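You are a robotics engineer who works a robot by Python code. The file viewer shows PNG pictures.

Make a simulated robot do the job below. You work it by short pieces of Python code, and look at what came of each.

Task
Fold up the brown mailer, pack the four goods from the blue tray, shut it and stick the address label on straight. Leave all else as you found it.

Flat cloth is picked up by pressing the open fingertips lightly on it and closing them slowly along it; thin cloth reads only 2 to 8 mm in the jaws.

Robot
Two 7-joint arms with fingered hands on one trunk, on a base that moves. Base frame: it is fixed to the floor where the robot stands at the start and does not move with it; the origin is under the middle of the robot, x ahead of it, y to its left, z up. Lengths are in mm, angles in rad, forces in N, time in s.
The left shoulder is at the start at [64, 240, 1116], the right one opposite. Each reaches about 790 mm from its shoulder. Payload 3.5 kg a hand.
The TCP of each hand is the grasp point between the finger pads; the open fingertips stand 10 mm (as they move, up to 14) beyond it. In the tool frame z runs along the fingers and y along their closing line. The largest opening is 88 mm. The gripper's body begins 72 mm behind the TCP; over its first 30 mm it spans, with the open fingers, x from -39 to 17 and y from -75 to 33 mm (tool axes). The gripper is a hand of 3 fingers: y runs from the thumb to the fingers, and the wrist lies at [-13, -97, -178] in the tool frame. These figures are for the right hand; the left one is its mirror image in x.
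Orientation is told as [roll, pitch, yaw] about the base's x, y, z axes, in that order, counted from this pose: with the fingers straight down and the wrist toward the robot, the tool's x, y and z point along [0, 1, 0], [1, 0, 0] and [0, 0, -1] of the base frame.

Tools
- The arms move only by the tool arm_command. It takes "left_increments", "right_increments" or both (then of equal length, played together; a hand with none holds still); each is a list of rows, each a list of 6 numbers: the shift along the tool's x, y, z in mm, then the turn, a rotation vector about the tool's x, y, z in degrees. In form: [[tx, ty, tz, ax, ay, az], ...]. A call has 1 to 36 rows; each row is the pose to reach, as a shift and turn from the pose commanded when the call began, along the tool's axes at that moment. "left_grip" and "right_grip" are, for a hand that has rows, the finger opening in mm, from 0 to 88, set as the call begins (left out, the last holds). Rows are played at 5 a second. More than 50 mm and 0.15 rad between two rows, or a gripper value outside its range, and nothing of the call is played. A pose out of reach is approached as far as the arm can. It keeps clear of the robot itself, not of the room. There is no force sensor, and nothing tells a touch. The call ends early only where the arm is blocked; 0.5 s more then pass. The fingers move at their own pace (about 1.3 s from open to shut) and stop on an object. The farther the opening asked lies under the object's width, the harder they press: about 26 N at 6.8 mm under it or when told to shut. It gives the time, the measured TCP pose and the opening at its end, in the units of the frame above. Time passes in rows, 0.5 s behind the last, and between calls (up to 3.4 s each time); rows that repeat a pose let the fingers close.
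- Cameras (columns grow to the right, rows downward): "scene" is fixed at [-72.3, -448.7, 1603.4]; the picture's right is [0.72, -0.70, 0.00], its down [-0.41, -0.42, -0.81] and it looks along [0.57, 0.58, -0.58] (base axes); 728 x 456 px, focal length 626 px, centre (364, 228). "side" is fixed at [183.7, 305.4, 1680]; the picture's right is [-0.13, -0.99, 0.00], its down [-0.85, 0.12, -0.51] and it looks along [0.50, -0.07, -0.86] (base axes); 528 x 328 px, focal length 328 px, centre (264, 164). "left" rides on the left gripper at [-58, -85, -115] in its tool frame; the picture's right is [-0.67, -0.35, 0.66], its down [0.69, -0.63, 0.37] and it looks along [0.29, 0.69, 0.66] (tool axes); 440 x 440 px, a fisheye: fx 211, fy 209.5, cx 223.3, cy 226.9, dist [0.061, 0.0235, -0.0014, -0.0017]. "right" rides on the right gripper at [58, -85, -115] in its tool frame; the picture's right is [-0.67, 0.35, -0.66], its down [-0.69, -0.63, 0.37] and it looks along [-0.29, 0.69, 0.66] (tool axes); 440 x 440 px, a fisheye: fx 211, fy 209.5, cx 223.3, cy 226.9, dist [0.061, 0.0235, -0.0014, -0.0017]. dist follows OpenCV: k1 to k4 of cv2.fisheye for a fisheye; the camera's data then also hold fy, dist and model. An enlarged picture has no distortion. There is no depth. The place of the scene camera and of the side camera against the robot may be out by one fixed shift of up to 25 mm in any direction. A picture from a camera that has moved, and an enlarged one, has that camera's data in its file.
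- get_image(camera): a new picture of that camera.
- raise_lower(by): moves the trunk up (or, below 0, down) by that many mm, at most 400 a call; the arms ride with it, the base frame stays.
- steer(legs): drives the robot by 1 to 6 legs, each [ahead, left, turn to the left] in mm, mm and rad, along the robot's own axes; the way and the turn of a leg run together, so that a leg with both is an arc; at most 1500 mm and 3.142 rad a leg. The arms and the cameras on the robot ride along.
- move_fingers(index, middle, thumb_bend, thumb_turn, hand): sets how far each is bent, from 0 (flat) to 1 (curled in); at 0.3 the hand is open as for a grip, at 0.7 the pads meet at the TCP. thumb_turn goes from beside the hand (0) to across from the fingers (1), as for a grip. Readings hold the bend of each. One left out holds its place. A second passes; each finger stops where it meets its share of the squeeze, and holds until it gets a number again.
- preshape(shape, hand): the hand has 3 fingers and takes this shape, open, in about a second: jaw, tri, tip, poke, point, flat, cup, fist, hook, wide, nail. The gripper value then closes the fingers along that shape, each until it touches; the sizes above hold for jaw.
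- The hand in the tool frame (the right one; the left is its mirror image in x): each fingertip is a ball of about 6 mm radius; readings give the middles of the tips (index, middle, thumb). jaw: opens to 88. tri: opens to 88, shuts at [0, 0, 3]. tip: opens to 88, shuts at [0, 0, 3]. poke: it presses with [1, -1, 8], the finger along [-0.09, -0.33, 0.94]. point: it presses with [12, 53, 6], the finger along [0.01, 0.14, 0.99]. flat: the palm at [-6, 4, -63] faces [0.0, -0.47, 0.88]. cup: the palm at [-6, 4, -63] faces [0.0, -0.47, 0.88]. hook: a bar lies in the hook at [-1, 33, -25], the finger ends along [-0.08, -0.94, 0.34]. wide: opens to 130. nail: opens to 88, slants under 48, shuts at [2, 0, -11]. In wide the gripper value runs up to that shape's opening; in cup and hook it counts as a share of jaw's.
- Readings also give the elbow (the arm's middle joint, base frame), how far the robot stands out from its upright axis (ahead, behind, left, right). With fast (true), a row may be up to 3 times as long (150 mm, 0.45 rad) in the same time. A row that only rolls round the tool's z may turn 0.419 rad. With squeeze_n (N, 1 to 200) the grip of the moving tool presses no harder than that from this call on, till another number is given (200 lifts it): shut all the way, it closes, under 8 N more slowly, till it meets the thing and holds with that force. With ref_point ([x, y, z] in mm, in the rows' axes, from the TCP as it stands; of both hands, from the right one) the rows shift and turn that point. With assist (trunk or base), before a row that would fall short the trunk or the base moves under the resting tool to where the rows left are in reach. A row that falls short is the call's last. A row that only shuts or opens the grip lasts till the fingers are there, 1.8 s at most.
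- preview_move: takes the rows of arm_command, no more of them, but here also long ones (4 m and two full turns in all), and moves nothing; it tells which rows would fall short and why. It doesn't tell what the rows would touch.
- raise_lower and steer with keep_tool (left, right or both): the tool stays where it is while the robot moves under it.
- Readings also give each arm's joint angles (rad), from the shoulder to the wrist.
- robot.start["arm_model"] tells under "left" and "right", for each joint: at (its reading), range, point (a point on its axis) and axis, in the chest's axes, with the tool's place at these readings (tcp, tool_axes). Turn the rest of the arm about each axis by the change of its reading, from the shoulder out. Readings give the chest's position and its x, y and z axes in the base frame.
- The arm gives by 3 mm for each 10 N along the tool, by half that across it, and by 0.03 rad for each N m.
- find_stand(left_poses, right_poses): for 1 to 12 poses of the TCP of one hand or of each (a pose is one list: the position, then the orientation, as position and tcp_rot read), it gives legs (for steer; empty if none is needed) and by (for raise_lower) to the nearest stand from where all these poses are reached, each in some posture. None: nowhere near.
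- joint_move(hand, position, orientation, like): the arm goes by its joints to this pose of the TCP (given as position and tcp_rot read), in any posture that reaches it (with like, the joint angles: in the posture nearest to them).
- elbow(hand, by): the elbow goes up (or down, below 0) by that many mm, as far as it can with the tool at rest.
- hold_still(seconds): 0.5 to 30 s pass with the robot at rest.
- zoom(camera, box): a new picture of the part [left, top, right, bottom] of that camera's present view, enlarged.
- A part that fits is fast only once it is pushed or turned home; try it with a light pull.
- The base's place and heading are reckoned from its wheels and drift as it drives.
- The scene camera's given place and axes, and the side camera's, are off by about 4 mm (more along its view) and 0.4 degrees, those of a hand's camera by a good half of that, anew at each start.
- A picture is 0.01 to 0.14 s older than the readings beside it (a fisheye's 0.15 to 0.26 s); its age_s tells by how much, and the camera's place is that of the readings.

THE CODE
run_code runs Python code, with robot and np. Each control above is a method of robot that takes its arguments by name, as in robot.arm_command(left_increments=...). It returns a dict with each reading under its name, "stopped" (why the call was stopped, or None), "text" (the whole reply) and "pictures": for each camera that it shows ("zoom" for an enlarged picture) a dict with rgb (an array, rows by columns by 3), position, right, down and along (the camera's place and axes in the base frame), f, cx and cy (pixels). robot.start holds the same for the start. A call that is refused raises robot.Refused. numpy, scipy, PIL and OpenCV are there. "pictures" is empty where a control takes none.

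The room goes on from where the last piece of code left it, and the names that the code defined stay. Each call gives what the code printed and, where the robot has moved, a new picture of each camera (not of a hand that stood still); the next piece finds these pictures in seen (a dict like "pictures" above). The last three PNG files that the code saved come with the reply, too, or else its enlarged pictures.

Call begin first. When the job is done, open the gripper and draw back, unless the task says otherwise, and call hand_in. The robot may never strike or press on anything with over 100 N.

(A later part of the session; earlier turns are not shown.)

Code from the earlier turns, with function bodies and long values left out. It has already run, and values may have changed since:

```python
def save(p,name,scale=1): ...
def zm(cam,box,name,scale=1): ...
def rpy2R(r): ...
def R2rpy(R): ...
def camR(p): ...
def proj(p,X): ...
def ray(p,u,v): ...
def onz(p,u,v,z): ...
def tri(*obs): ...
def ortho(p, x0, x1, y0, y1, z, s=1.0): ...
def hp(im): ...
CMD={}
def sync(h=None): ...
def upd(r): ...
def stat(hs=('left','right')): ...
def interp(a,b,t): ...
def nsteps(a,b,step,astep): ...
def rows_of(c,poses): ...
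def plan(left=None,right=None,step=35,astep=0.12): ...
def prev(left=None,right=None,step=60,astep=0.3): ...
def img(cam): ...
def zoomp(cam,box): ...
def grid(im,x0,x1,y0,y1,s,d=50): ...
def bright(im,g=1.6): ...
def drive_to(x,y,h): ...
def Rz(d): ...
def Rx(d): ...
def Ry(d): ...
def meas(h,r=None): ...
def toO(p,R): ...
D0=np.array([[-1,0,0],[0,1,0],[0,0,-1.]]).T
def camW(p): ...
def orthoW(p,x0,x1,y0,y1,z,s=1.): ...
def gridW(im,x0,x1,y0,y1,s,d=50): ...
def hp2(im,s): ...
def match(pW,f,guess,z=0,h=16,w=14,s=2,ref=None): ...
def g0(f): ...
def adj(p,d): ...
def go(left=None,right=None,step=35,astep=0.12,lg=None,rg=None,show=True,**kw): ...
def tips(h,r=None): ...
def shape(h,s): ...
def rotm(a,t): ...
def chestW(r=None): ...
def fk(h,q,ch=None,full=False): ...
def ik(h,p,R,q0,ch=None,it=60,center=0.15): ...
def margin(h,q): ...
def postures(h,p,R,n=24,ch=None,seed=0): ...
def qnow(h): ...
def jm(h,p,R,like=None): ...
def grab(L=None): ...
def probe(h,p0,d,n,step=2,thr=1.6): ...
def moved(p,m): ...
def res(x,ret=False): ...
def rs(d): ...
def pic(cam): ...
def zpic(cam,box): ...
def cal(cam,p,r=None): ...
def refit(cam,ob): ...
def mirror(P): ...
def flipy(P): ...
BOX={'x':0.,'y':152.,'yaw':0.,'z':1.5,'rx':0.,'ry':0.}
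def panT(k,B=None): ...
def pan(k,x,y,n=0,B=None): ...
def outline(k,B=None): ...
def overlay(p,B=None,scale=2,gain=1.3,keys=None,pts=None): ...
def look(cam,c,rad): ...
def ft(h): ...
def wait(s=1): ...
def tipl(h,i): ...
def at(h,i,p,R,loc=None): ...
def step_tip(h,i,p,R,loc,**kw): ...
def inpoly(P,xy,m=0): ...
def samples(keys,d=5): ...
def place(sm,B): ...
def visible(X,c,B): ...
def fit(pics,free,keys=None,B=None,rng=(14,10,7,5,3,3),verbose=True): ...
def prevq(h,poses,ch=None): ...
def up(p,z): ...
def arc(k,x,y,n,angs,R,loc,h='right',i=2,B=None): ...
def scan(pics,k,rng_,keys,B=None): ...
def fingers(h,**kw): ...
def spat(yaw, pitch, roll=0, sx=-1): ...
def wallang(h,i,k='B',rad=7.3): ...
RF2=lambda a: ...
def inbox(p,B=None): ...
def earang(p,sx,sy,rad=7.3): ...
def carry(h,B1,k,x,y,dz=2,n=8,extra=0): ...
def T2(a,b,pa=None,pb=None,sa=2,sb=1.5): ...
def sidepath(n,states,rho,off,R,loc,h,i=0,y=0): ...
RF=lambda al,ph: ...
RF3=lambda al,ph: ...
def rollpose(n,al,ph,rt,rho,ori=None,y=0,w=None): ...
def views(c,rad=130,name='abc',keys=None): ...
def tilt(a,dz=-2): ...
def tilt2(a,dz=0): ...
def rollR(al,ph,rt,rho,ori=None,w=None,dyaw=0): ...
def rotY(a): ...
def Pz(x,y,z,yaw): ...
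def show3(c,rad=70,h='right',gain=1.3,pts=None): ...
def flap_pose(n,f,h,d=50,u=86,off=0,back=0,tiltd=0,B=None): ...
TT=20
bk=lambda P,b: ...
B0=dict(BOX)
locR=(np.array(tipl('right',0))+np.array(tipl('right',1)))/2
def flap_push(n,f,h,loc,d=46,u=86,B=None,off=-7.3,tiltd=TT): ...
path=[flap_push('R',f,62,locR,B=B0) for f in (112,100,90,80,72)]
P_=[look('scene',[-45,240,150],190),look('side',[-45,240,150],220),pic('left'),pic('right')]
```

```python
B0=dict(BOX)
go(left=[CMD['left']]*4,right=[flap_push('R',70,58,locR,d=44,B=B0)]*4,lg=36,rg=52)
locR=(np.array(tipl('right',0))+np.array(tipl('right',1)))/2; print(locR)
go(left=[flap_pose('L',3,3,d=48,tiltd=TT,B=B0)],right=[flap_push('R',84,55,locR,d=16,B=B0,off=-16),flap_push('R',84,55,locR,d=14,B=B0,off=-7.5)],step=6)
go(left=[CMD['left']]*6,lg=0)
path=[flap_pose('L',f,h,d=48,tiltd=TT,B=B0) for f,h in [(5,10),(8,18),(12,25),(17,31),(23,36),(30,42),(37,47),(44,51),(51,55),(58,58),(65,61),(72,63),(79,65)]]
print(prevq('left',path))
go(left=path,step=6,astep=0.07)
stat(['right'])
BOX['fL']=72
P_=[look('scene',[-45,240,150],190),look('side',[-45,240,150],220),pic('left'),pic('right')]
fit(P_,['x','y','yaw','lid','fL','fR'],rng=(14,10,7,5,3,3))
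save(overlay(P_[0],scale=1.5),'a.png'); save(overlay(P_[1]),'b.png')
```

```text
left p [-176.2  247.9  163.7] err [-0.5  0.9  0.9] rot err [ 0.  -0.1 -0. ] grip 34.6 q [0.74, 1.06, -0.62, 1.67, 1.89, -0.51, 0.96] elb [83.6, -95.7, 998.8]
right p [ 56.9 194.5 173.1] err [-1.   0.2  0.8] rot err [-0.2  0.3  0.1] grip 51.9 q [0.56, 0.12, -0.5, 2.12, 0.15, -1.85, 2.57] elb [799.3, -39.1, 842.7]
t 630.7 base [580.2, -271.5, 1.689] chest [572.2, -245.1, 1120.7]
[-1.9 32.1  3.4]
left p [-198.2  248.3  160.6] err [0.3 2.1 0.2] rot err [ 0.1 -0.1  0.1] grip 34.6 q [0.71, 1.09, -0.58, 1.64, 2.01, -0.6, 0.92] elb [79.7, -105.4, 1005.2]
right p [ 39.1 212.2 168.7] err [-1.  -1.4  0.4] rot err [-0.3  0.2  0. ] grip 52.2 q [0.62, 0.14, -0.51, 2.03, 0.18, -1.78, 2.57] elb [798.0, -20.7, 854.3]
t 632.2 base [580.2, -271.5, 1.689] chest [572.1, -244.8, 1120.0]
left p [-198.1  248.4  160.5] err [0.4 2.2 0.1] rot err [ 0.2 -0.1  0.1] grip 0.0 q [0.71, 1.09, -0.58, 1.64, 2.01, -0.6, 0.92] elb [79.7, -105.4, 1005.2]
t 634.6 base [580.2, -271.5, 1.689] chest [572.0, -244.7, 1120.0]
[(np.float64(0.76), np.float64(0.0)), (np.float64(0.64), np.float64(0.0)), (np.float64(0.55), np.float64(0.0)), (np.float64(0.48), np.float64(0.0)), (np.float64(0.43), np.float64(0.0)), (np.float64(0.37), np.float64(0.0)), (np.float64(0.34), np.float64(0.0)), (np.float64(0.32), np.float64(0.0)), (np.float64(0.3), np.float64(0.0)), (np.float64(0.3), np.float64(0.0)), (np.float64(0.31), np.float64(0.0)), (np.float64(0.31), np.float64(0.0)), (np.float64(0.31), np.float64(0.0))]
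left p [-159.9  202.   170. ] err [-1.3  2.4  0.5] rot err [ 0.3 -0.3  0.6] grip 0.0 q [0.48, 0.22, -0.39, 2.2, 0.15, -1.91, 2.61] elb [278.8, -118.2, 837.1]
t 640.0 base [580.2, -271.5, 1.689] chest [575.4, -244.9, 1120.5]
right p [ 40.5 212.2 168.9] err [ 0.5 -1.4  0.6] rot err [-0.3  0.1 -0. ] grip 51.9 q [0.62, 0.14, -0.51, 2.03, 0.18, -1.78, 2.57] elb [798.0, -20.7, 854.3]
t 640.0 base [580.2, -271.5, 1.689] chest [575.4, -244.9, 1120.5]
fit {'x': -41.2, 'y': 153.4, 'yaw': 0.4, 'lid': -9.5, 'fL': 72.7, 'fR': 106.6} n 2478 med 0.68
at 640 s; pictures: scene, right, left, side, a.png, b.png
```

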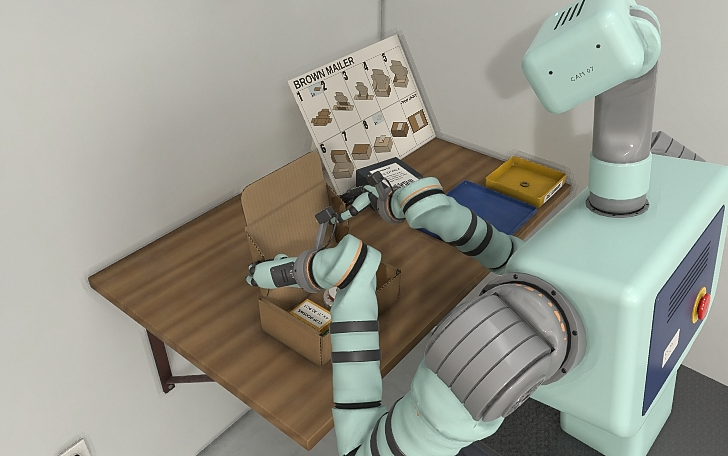

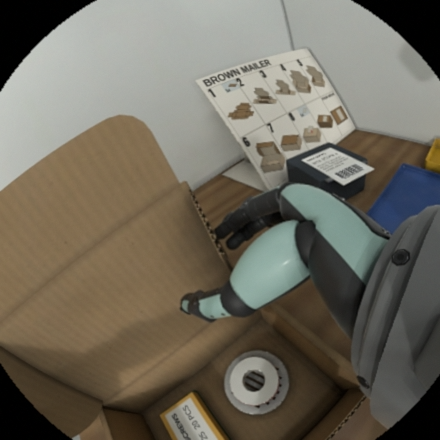

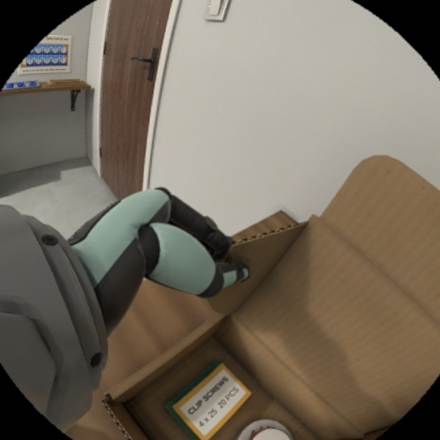

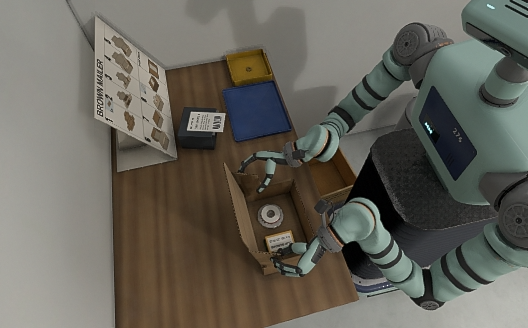

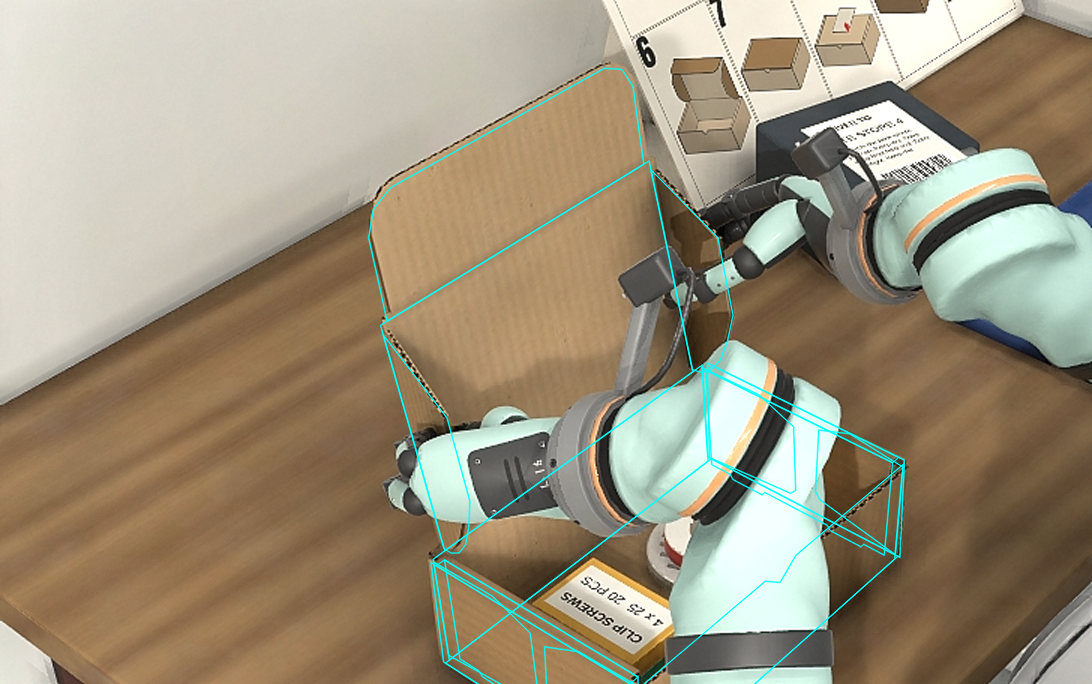

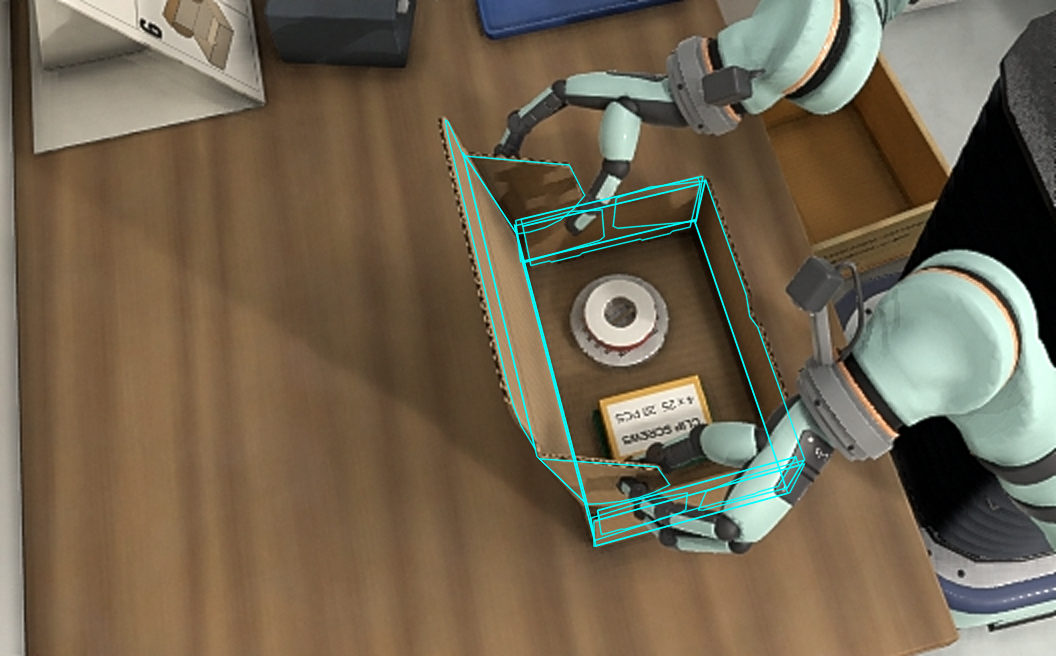

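```python
def inpan(k,P):
    R_,t_=panT(k); return np.round((np.array(P)-t_)@R_,1)
print(inpan('fR',tips('right')),inpan('fL',tips('left')))
B1=dict(BOX)
locL=np.array([2.4,24.4,2.8])
go(left=[flap_push('L',70,62,locL,B=B1)]*4,lg=36,step=5)
locL=(np.array(tipl('left',0))+np.array(tipl('left',1)))/2; print(locL)
path=[flap_push('L',f,60,locL,B=B1) for f in (80,90,100,108,115)]
print(prevq('left',path))
go(left=path,step=7,astep=0.07)
BOX['fL']=117
P_=[look('scene',[-45,240,150],190),look('side',[-45,240,150],220),pic('left'),pic('right')]
fit(P_,['x','y','yaw','lid','fL','fR'],rng=(14,10,7,5,3,3))
save(overlay(P_[0],scale=1.5),'a.png'); save(overlay(P_[1]),'b.png')
```

```text
[[114.9 237.1  -7.4]
 [116.9 223.7 -11.9]
 [165.3 232.2  32.3]] [[-143.9  235.3   -4.8]
 [-148.3  223.3   -6.4]
 [-147.3  233.3    3.7]]
left p [-144.3  195.6  173.5] err [1.  2.5 0.6] rot err [ 0.3 -0.3  0.3] grip 38.4 q [0.48, 0.19, -0.39, 2.22, 0.17, -1.92, 2.59] elb [285.8, -117.4, 838.8]
t 641.9 base [580.2, -271.5, 1.689] chest [575.5, -245.2, 1120.5]
[ 1.9 25.   3. ]
[(np.float64(0.29), np.float64(0.0)), (np.float64(0.3), np.float64(0.0)), (np.float64(0.3), np.float64(0.0)), (np.float64(0.28), np.float64(0.0)), (np.float64(0.27), np.float64(0.0))]
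left p [-108.4  187.5  173.9] err [ 1.6 -0.5  0.3] rot err [0.2 0.2 0.6] grip 36.8 q [0.51, 0.13, -0.47, 2.18, 0.12, -1.95, 2.61] elb [306.8, -110.2, 836.4]
t 644.0 base [580.2, -271.5, 1.689] chest [575.7, -245.4, 1120.8]
fit {'x': -39.5, 'y': 154.8, 'yaw': 1.9, 'lid': -7.7, 'fL': 118.4, 'fR': 96.3} n 2674 med 0.7
at 644 s; pictures: scene, left, side, a.png, b.png
```

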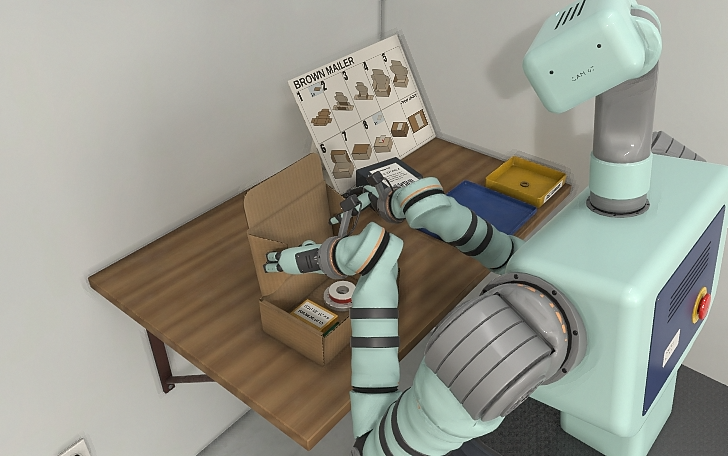

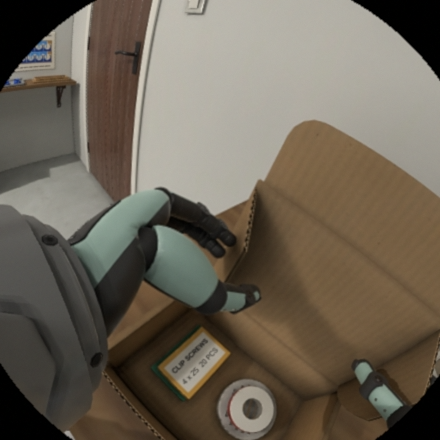

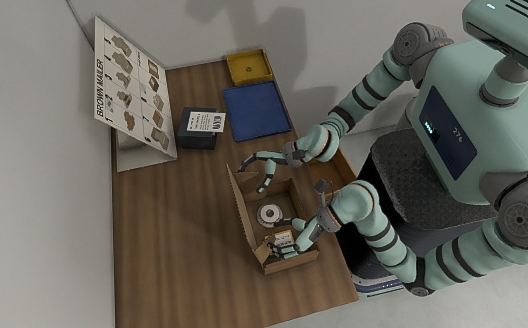

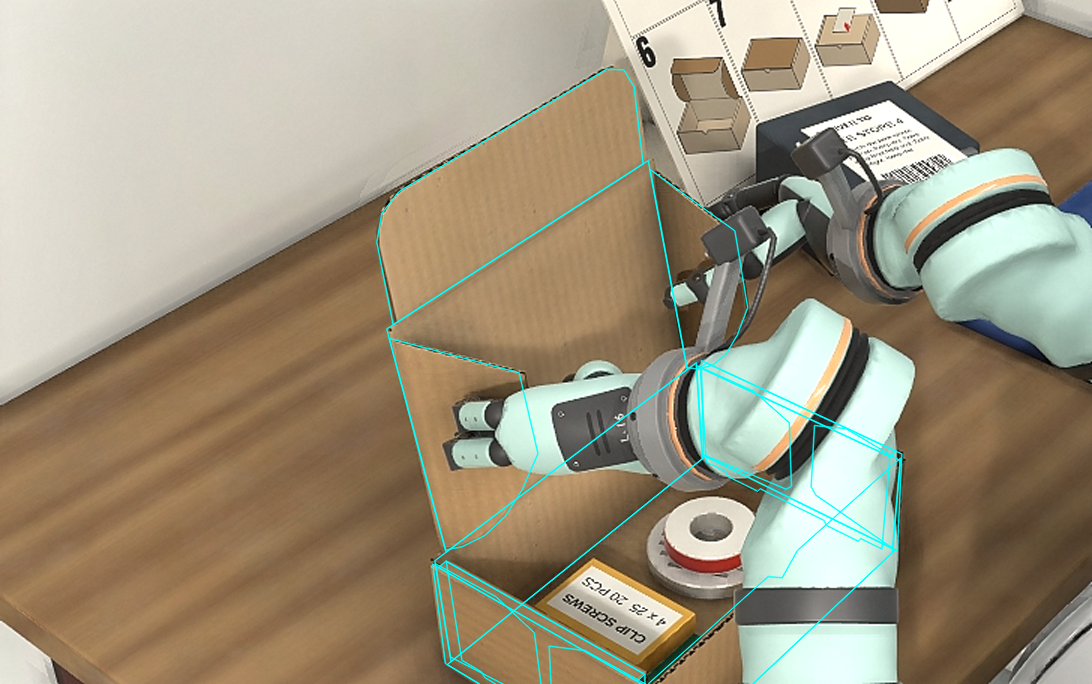

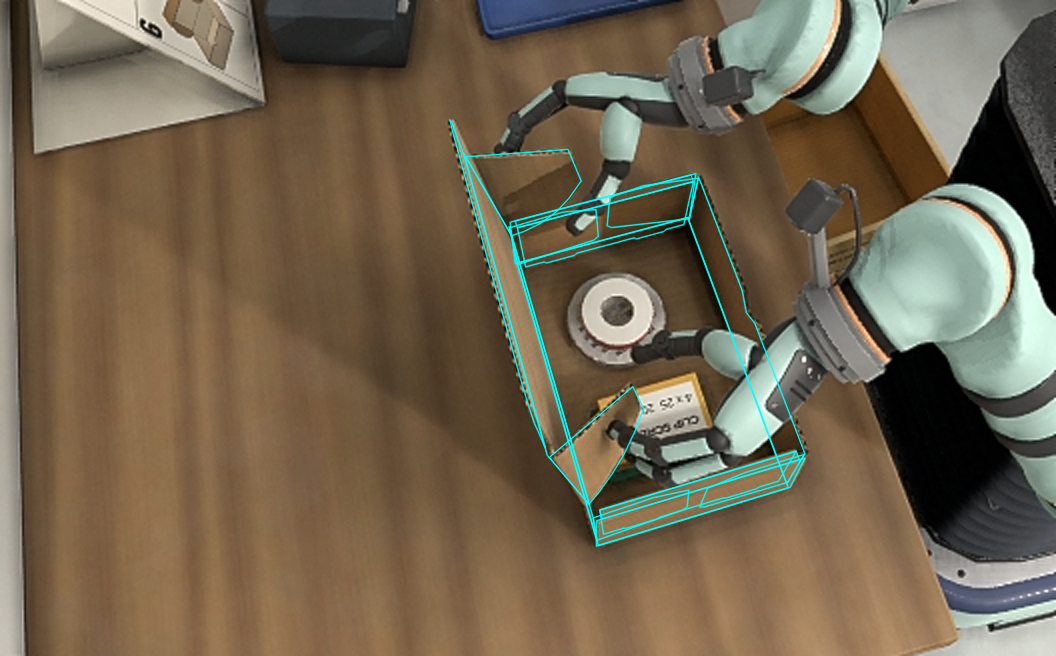

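```python
go(left=[flap_push('L',121,60,locL,B=B1)]*2,step=7)
path=[flap_push('L',f,60,locL,B=B1) for f in (110,100,90,80,70)]
go(left=path,right=[flap_push('R',84,55,locR,d=16,B=B0,off=-14)]*5,step=7,astep=0.07)
pL_=CMD['left']; pR_=CMD['right']
go(right=[flap_push('R',75,58,locR,d=46,B=B0,off=-10)],step=8)
pR_=CMD['right']
go(left=[bk(pL_,60)],right=[bk(pR_,60)],step=12)
go(left=[(np.array([-270,130,190.]),Rz(-70)@D0)],right=[(np.array([170,130,190.]),Rz(70)@D0)])
BOX.update(fL=82,fR=84)
P_=[look('scene',[-45,200,150],200),look('side',[-45,200,150],230),pic('left'),pic('right')]
fit(P_,['x','y','yaw','lid','fL','fR','tuck','F','B'],rng=(10,7,5,3,3))
save(overlay(P_[0],scale=1.5),'a.png'); save(overlay(P_[1]),'b.png')
```

```text
left p [-104.   190.   173.8] err [1.4 0.5 0.5] rot err [0.3 0.2 0.6] grip 36.1 q [0.52, 0.12, -0.47, 2.17, 0.11, -1.95, 2.61] elb [310.2, -104.4, 841.1]
t 644.9 base [580.2, -271.5, 1.689] chest [574.6, -244.4, 1120.3]
left p [-143.7  192.5  172.4] err [ 1.7  0.8 -0.4] rot err [0.2 0.2 0.5] grip 36.1 q [0.48, 0.22, -0.4, 2.23, 0.2, -1.91, 2.58] elb [278.1, -118.2, 838.5]
right p [ 44.8 209.7 168.9] err [-1.8 -2.6  0.4] rot err [-0.3  0.2  0.2] grip 52.1 q [0.61, 0.15, -0.5, 2.04, 0.19, -1.78, 2.56] elb [802.0, -22.5, 850.2]
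t 648.0 base [580.2, -271.5, 1.689] chest [574.4, -244.2, 1120.5]
right p [ 51.  184.4 173.9] err [-0.3 -2.3  0.3] rot err [-0.2  0.4  0.1] grip 53.1 q [0.55, 0.11, -0.53, 2.13, 0.14, -1.88, 2.59] elb [793.3, -38.5, 840.7]
t 649.2 base [580.2, -271.5, 1.689] chest [574.3, -244.4, 1120.5]
left p [-171.6  150.   203.9] err [1.7 2.  0.9] rot err [0.2 0.1 0.4] grip 36.1 q [0.41, 0.18, -0.32, 2.44, 0.3, -2.08, 2.51] elb [287.6, -138.4, 830.4]
right p [ 80.7 142.1 203.9] err [-0.  -1.3  0.9] rot err [-0.2  0.4  0.1] grip 52.5 q [0.48, 0.09, -0.47, 2.36, 0.22, -2.04, 2.52] elb [794.4, -64.2, 830.9]
t 650.6 base [580.2, -271.5, 1.689] chest [574.3, -244.5, 1119.8]
left p [-267.2  130.9  190.4] err [2.8 0.9 0.4] rot err [ 0.1 -0.2  0.2] grip 36.1 q [0.75, 1.32, -0.37, 1.94, 2.19, -1.45, -0.1] elb [51.0, -127.5, 1068.1]
right p [169.  129.1 190.2] err [-1.  -0.9  0.2] rot err [-0.1  0.3  0.1] grip 52.5 q [0.99, 1.14, -0.59, 1.93, 2.08, -1.46, 0.03] elb [1013.6, 44.8, 1061.5]
t 655.6 base [580.2, -271.5, 1.689] chest [574.8, -244.2, 1119.9]
fit {'x': -40.1, 'y': 157.3, 'yaw': 0.1, 'lid': -3.5, 'fL': 86.0, 'fR': 84.5, 'tuck': 3.7, 'F': 87.9, 'B': 86.2} n 4008 med 0.71
at 656 s; pictures: scene, right, left, side, a.png, b.png
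```

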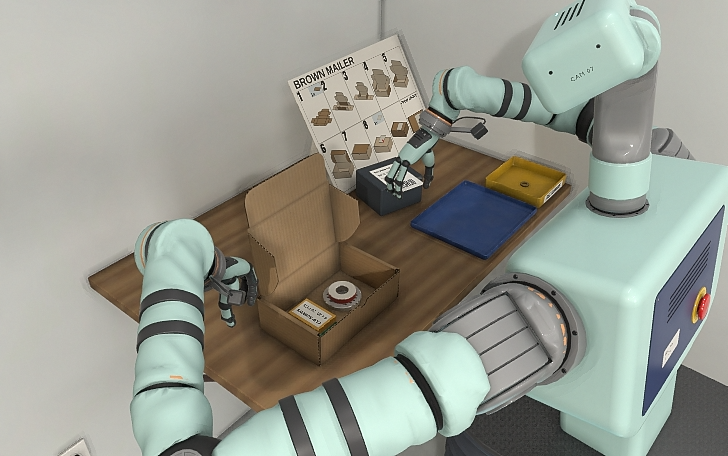

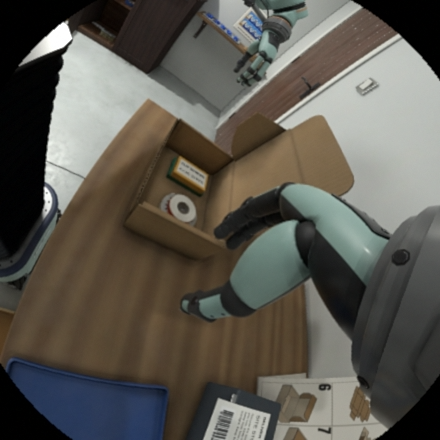

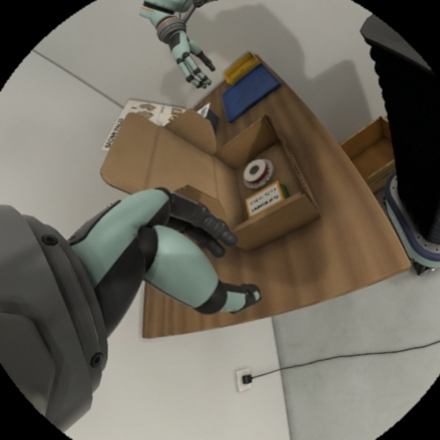

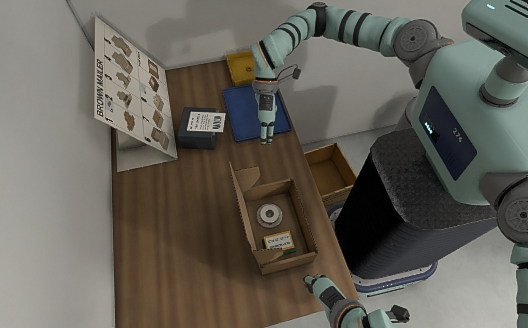

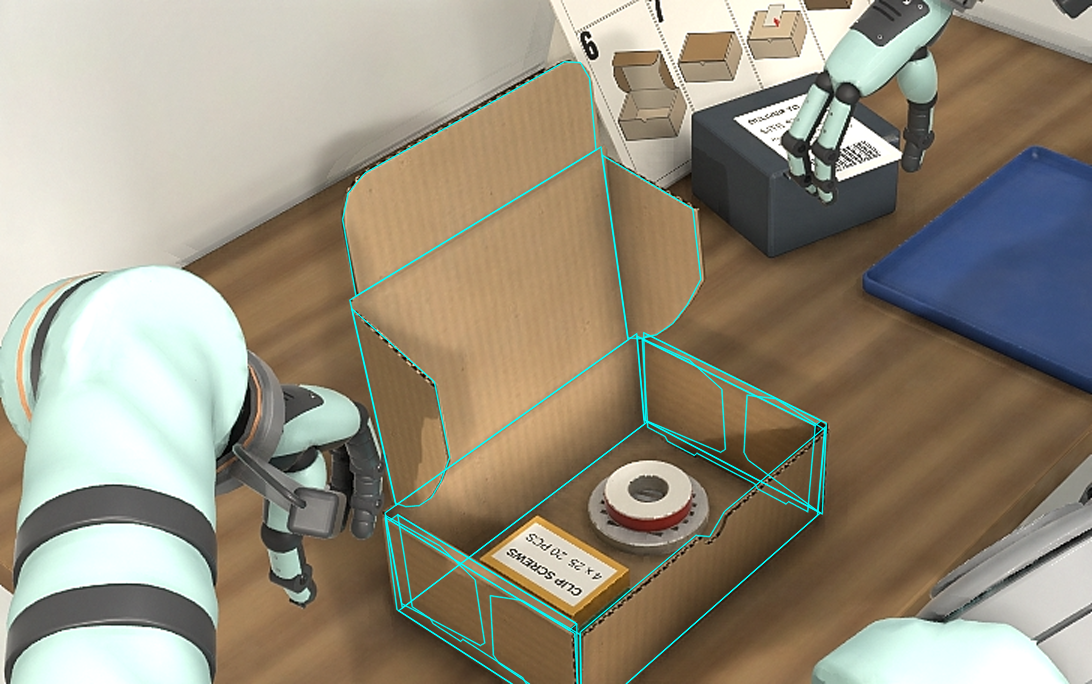

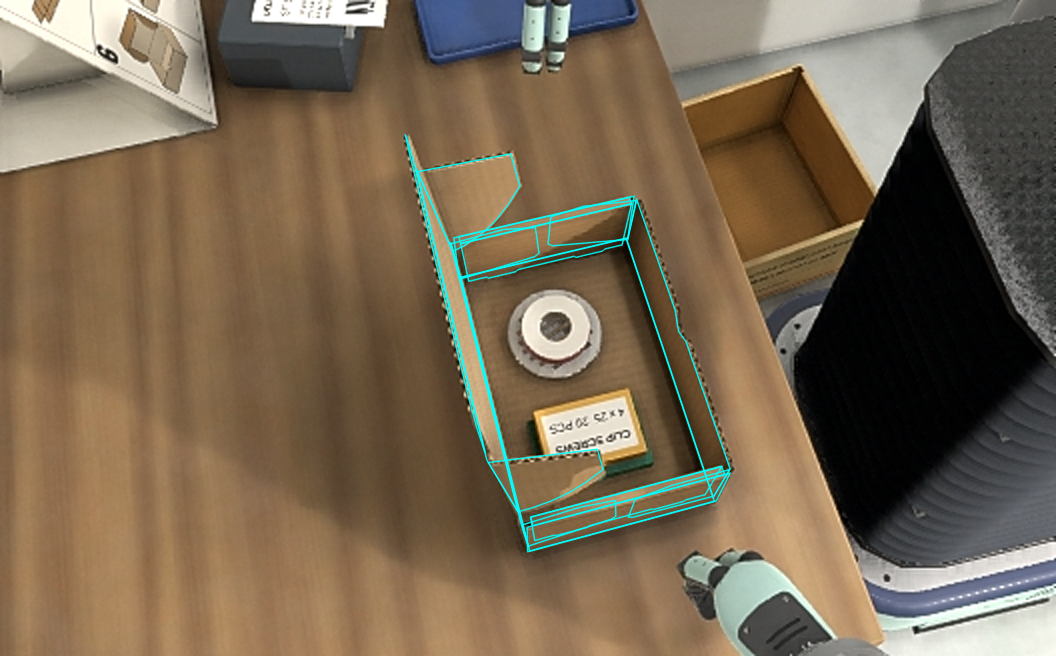

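```python
def tuck_pose(t,h,s=52,x=10,off=0,tiltd=0,B=None,loc=None,lid=None):
    B=dict(B or BOX); B['tuck']=t
    if lid is not None: B['lid']=lid
    p=pan('tuck',x,283.5+s,off,B)
    B['tuck']=h; Rf=panT('tuck',B)[0]; y=-Rf[:,2]; z=-Rf[:,1]; R=np.c_[np.cross(y,z),y,z]
    R=R@Ry(tiltd)
    return (p-R@(np.array([0,0,3.]) if loc is None else loc),R)
for t_ in (0,20,35,50):
    pr_=[(np.array([100,180,300.]),Rz(40)@D0),bk(tuck_pose(4,15,tiltd=t_),45)]+[tuck_pose(t,min(t+15,85),tiltd=t_) for t in (4,25,50,75,90,105)]
    print(t_,np.round(pr_[2][1][:,2],2),np.round(pr_[-1][0]+pr_[-1][1]@[-13,-97,-178]),[(float(a),float(b)) for a,b in prevq('right',pr_)])
print(np.round([p[0] for p in pr_]))
```

```text
0 [-0.   0.2 -1. ] [-17.   2. 149.] [(0.66, 0.0), (0.98, 0.0), (0.94, 0.0), (0.65, 0.0), (0.56, 0.0), (0.7, 0.0), (0.72, 0.0), (0.74, 0.0)]
20 [-0.3  0.2 -0.9] [ 44.  17. 146.] [(0.66, 0.0), (0.83, 0.0), (0.81, 0.0), (0.55, 0.0), (0.48, 0.0), (0.62, 0.0), (0.64, 0.0), (0.67, 0.0)]
35 [-0.6  0.2 -0.8] [ 85.  42. 140.] [(0.66, 0.0), (0.76, 0.0), (0.76, 0.0), (0.55, 0.0), (0.51, 0.0), (0.66, 0.0), (0.67, 0.0), (0.66, 0.0)]
50 [-0.8  0.1 -0.6] [117.  75. 133.] [(0.66, 0.0), (0.74, 0.0), (0.76, 0.0), (0.61, 0.0), (0.61, 0.0), (0.62, 0.0), (0.61, 0.0), (0.59, 0.0)]
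[[100. 180. 300.]
 [  6. 250. 295.]
 [-28. 254. 266.]
 [-28. 234. 263.]
 [-28. 214. 251.]
 [-28. 201. 232.]
 [-28. 198. 219.]
 [-28. 198. 206.]]
at 656 s; pictures: none, as the robot has not moved
```

```python
B0=dict(BOX); TU=15
pT=tuck_pose(3.7,10,tiltd=TU)
go(right=[(np.array([120,160,300.]),Rz(45)@D0),bk(pT,55)],rg=38)
go(right=[pT],step=10)
print(inpan('tuck',tips('right')))
P_=views([-40,230,220],150)
```

```text
right p [-18.7 251.  321.1] err [-3.4 -0.6  1. ] rot err [-0.2 -0.2  0.2] grip 37.3 q [1.74, 0.69, -1.02, 1.56, 1.59, -1.64, 1.77] elb [836.1, 139.5, 1167.1]
t 658.4 base [580.2, -271.5, 1.689] chest [573.1, -244.9, 1119.3]
right p [-33.1 252.3 269.5] err [-3.6 -1.8  2.4] rot err [-0.2 -0.2  0.2] grip 37.3 q [1.66, 0.64, -1.06, 1.57, 1.46, -1.57, 1.79] elb [827.3, 142.4, 1139.0]
t 660.3 base [580.2, -271.5, 1.689] chest [572.7, -244.9, 1119.3]
[[  1.8 341.7 -22.6]
 [ 15.1 338.2 -23.3]
 [  6.4 336.2  27.6]]
at 660 s; pictures: scene, right, side, a.png, b.png, c.png
```

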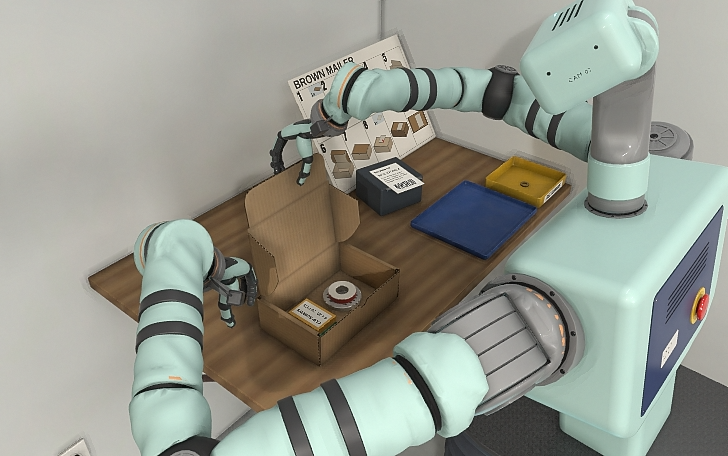

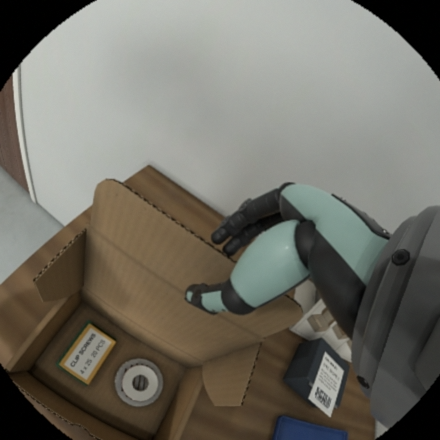

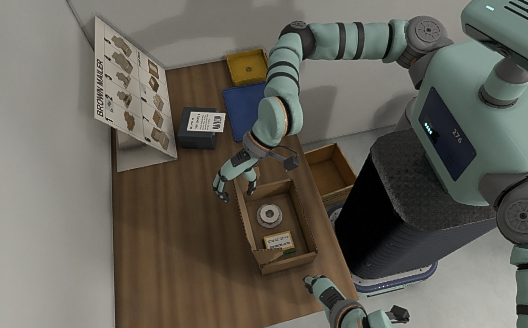

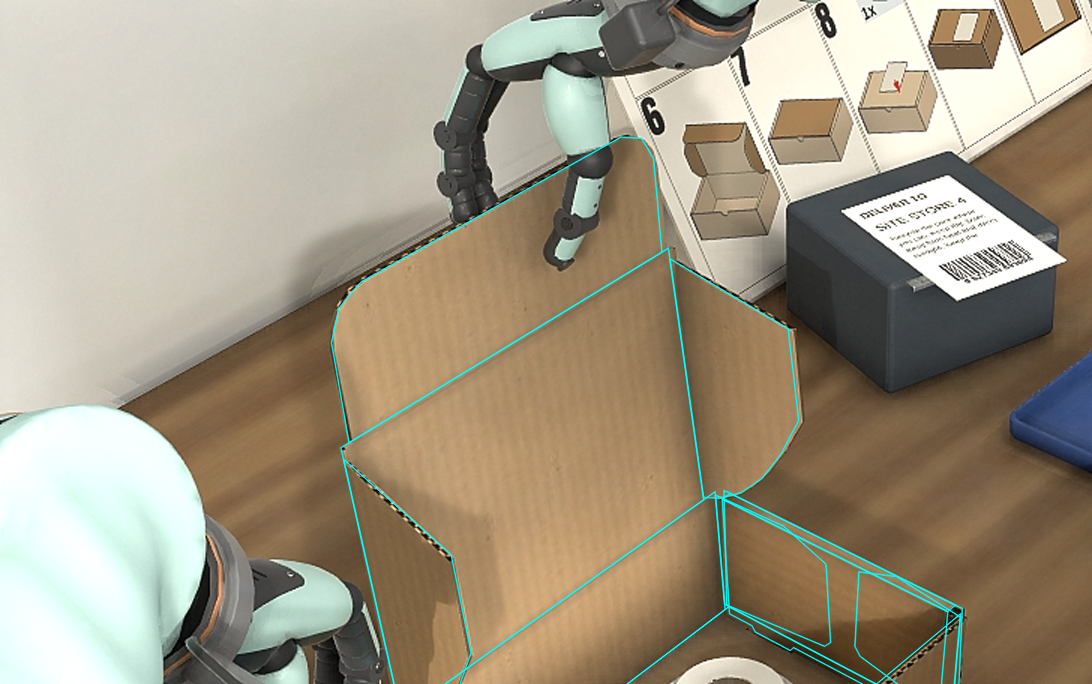

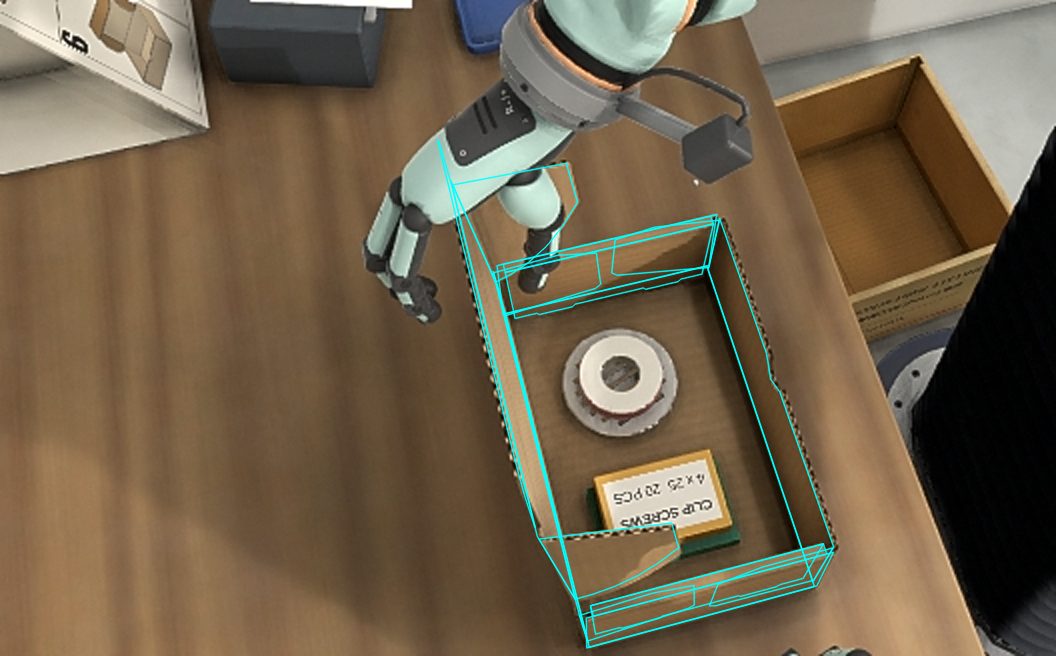

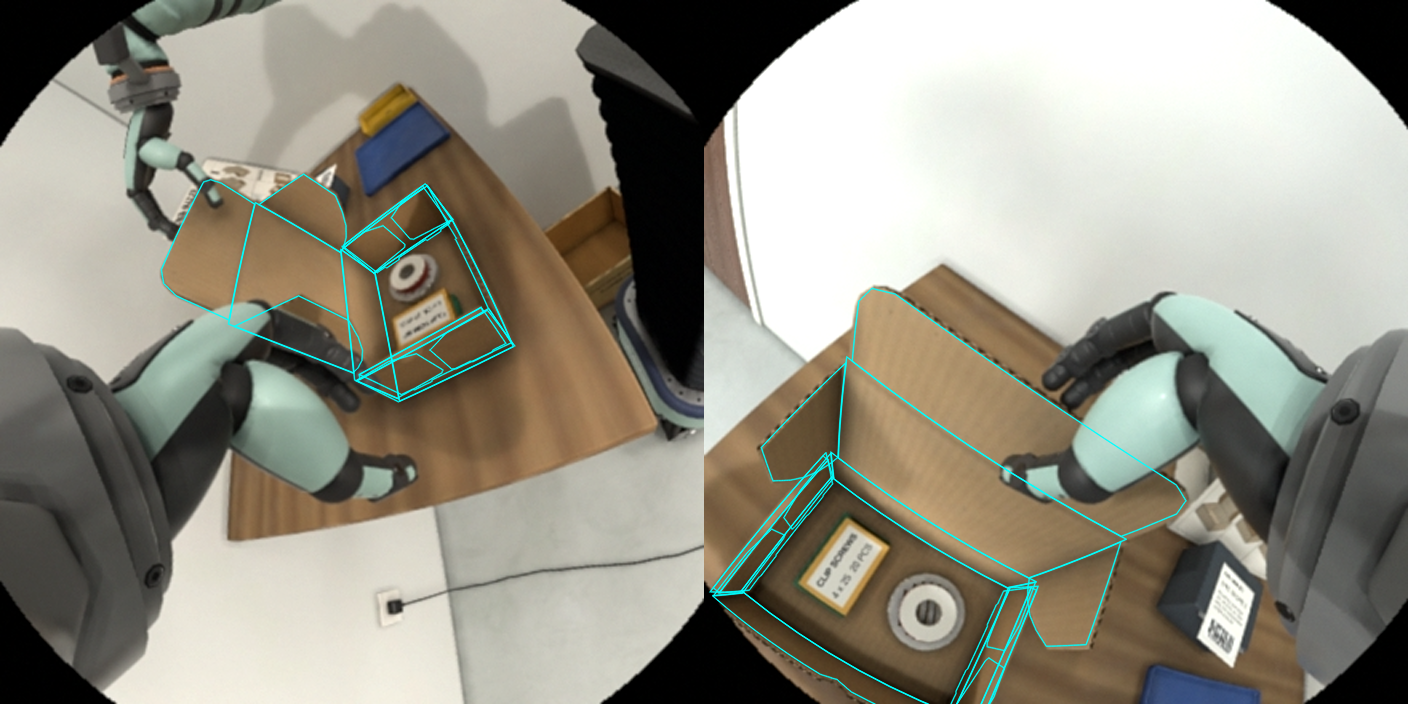

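```python
def tp(t,h,**k):
    p,R=tuck_pose(t,h,s=49,tiltd=TU,B=B0,**k); return (p+[2,1.5,-2],R)
go(right=[tp(3.7,10)],step=5)
go(right=[CMD['right']]*6,rg=0)
path=[tp(t,h) for t,h in [(6,17),(10,24),(15,30),(22,36),(30,43),(38,50),(46,56),(54,62),(62,68)]]
go(right=path,step=6,astep=0.07)
BOX['tuck']=58
P_=[look('scene',[-45,200,150],200),look('side',[-45,200,150],230),pic('left'),pic('right')]
fit(P_,['x','y','yaw','lid','tuck'],rng=(14,10,7,5,3,3))
print(inpan('tuck',tips('right')))
P_=views([-40,210,170],170)
```

```text
right p [-28.9 253.4 263.9] err [-1.4 -2.1  1.8] rot err [ 0.  -0.2  0.3] grip 37.3 q [1.64, 0.64, -1.06, 1.58, 1.44, -1.56, 1.79] elb [830.4, 140.9, 1138.0]
t 661.0 base [580.2, -271.5, 1.689] chest [572.7, -244.8, 1119.3]
right p [-28.8 253.5 263.6] err [-1.3 -2.   1.5] rot err [-0.1 -0.2  0.2] grip 0.0 q [1.64, 0.64, -1.06, 1.58, 1.44, -1.56, 1.79] elb [830.4, 140.9, 1138.0]
t 663.6 base [580.2, -271.5, 1.689] chest [572.7, -244.6, 1119.3]
right p [-27.9 207.3 245.6] err [-0.5 -2.7  5.6] rot err [0.1 0.3 0.1] grip 0.0 q [1.3, 0.65, -1.34, 2.05, -0.01, -1.7, 2.3] elb [866.4, 117.9, 1028.2]
t 667.7 base [580.2, -271.5, 1.689] chest [573.7, -245.7, 1119.8]
fit {'x': -39.3, 'y': 161.8, 'yaw': -0.2, 'lid': 0.6, 'tuck': 55.1} n 2771 med 0.8
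[[  6.1 331.9  -4.7]
 [ 18.8 327.9  -5.7]
 [ 10.9 330.8   3.7]]
at 668 s; pictures: scene, right, side, a.png, b.png, c.png
```

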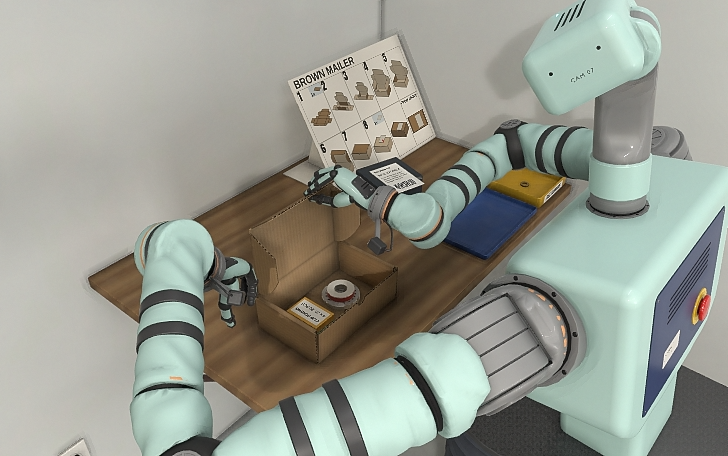

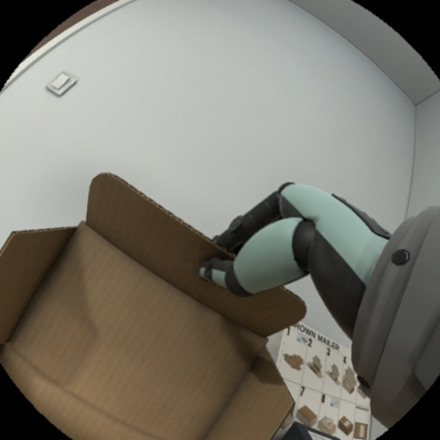

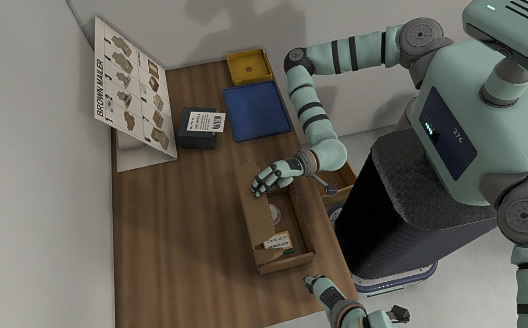

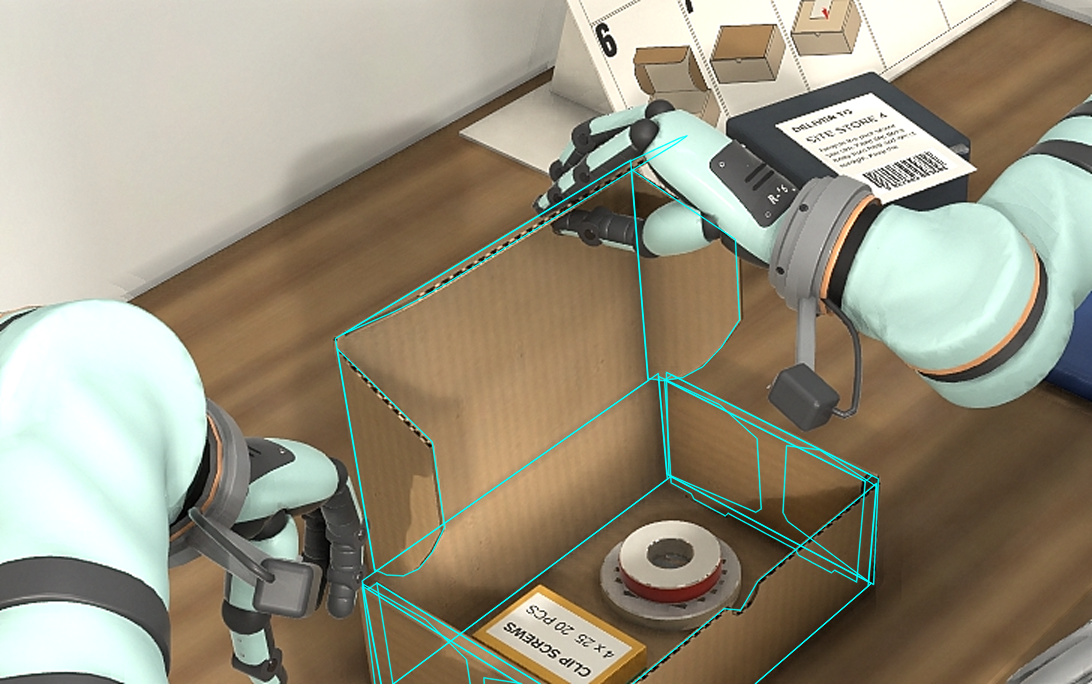

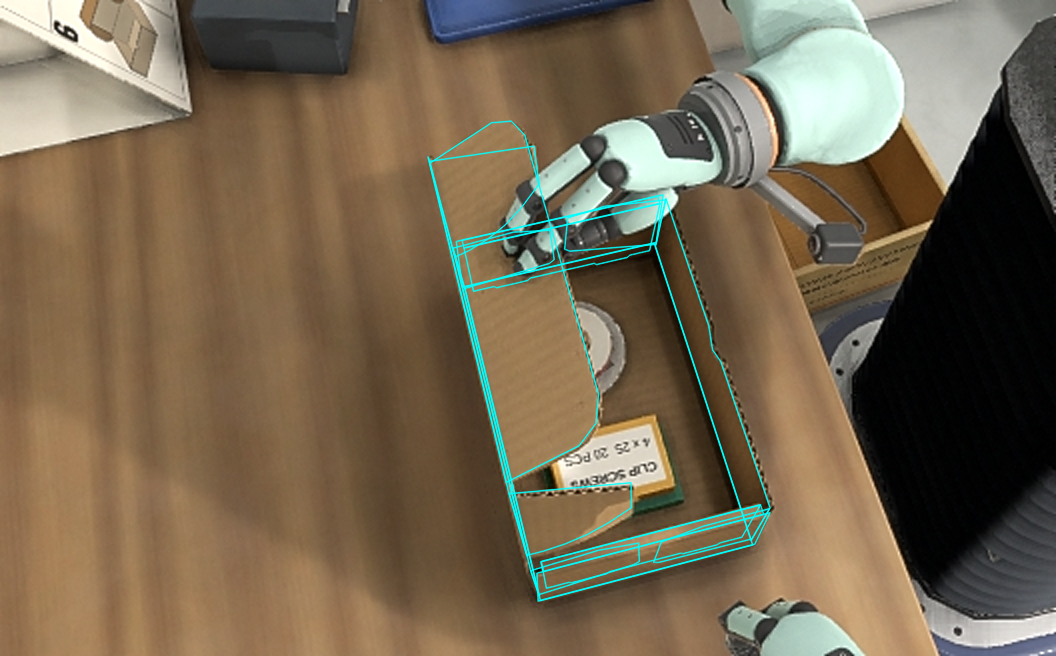

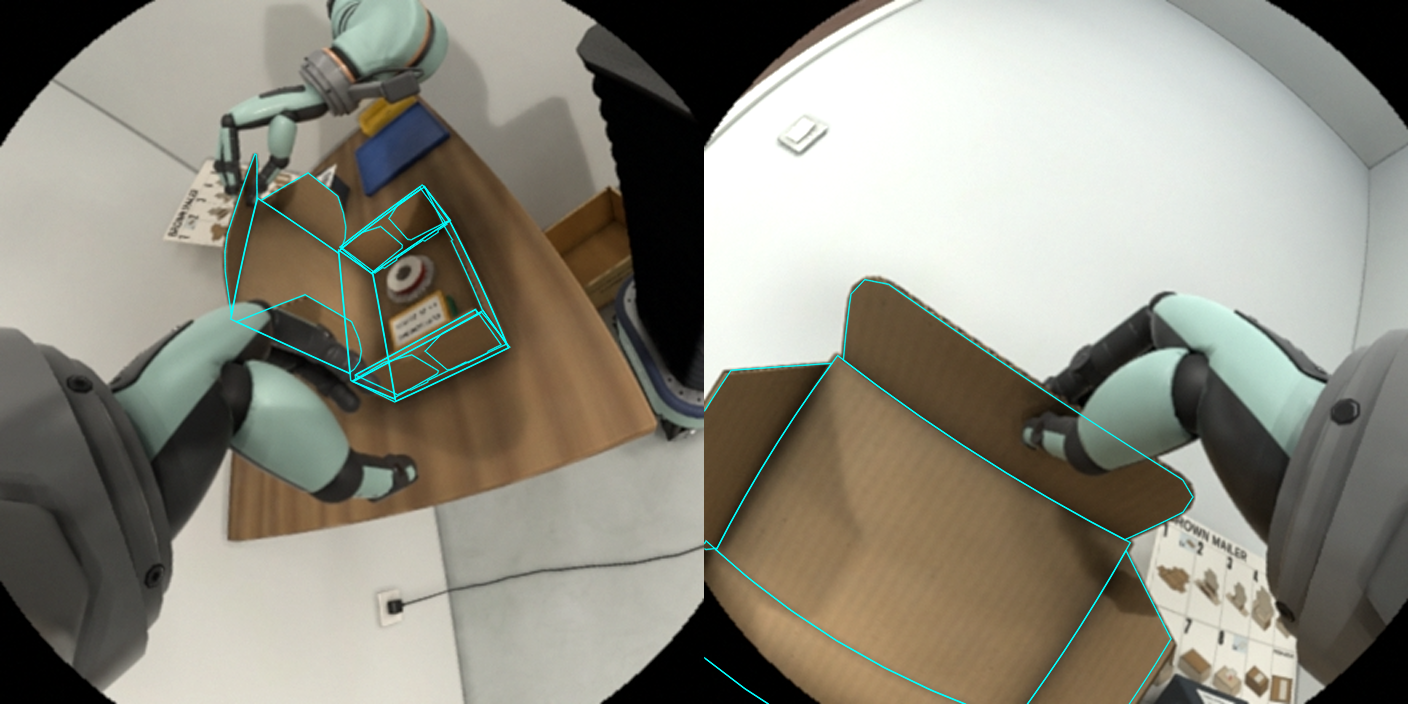

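```python
path=[tp(t,h) for t,h in [(70,73),(78,78),(86,82),(94,85),(101,88)]]
print(prevq('right',path))
go(right=path,step=6,astep=0.07)
BOX['tuck']=93
P_=[look('scene',[-45,200,150],200),look('side',[-45,200,150],230),pic('left'),pic('right')]
fit(P_,['x','y','yaw','lid','tuck'],rng=(14,10,7,5,3,3))
print(inpan('tuck',tips('right')))
P_=views([-40,210,170],170)
```

```text
[(np.float64(0.53), np.float64(0.0)), (np.float64(0.57), np.float64(0.0)), (np.float64(0.62), np.float64(0.0)), (np.float64(0.67), np.float64(0.0)), (np.float64(0.72), np.float64(0.0))]
right p [-28.3 197.1 212.8] err [-0.9 -3.7  5.3] rot err [0.5 0.3 0.2] grip 0.0 q [1.2, 0.56, -1.52, 1.82, -0.53, -1.78, 2.52] elb [853.9, 101.4, 990.9]
t 670.1 base [580.2, -271.5, 1.689] chest [574.4, -247.4, 1120.5]
fit {'x': -39.5, 'y': 161.8, 'yaw': -0.1, 'lid': -0.3, 'tuck': 97.7} n 2610 med 0.72
[[  5.8 332.5  -5.2]
 [ 18.8 327.6  -4.3]
 [  9.9 333.9   3.9]]
at 670 s; pictures: scene, right, side, a.png, b.png, c.png
```

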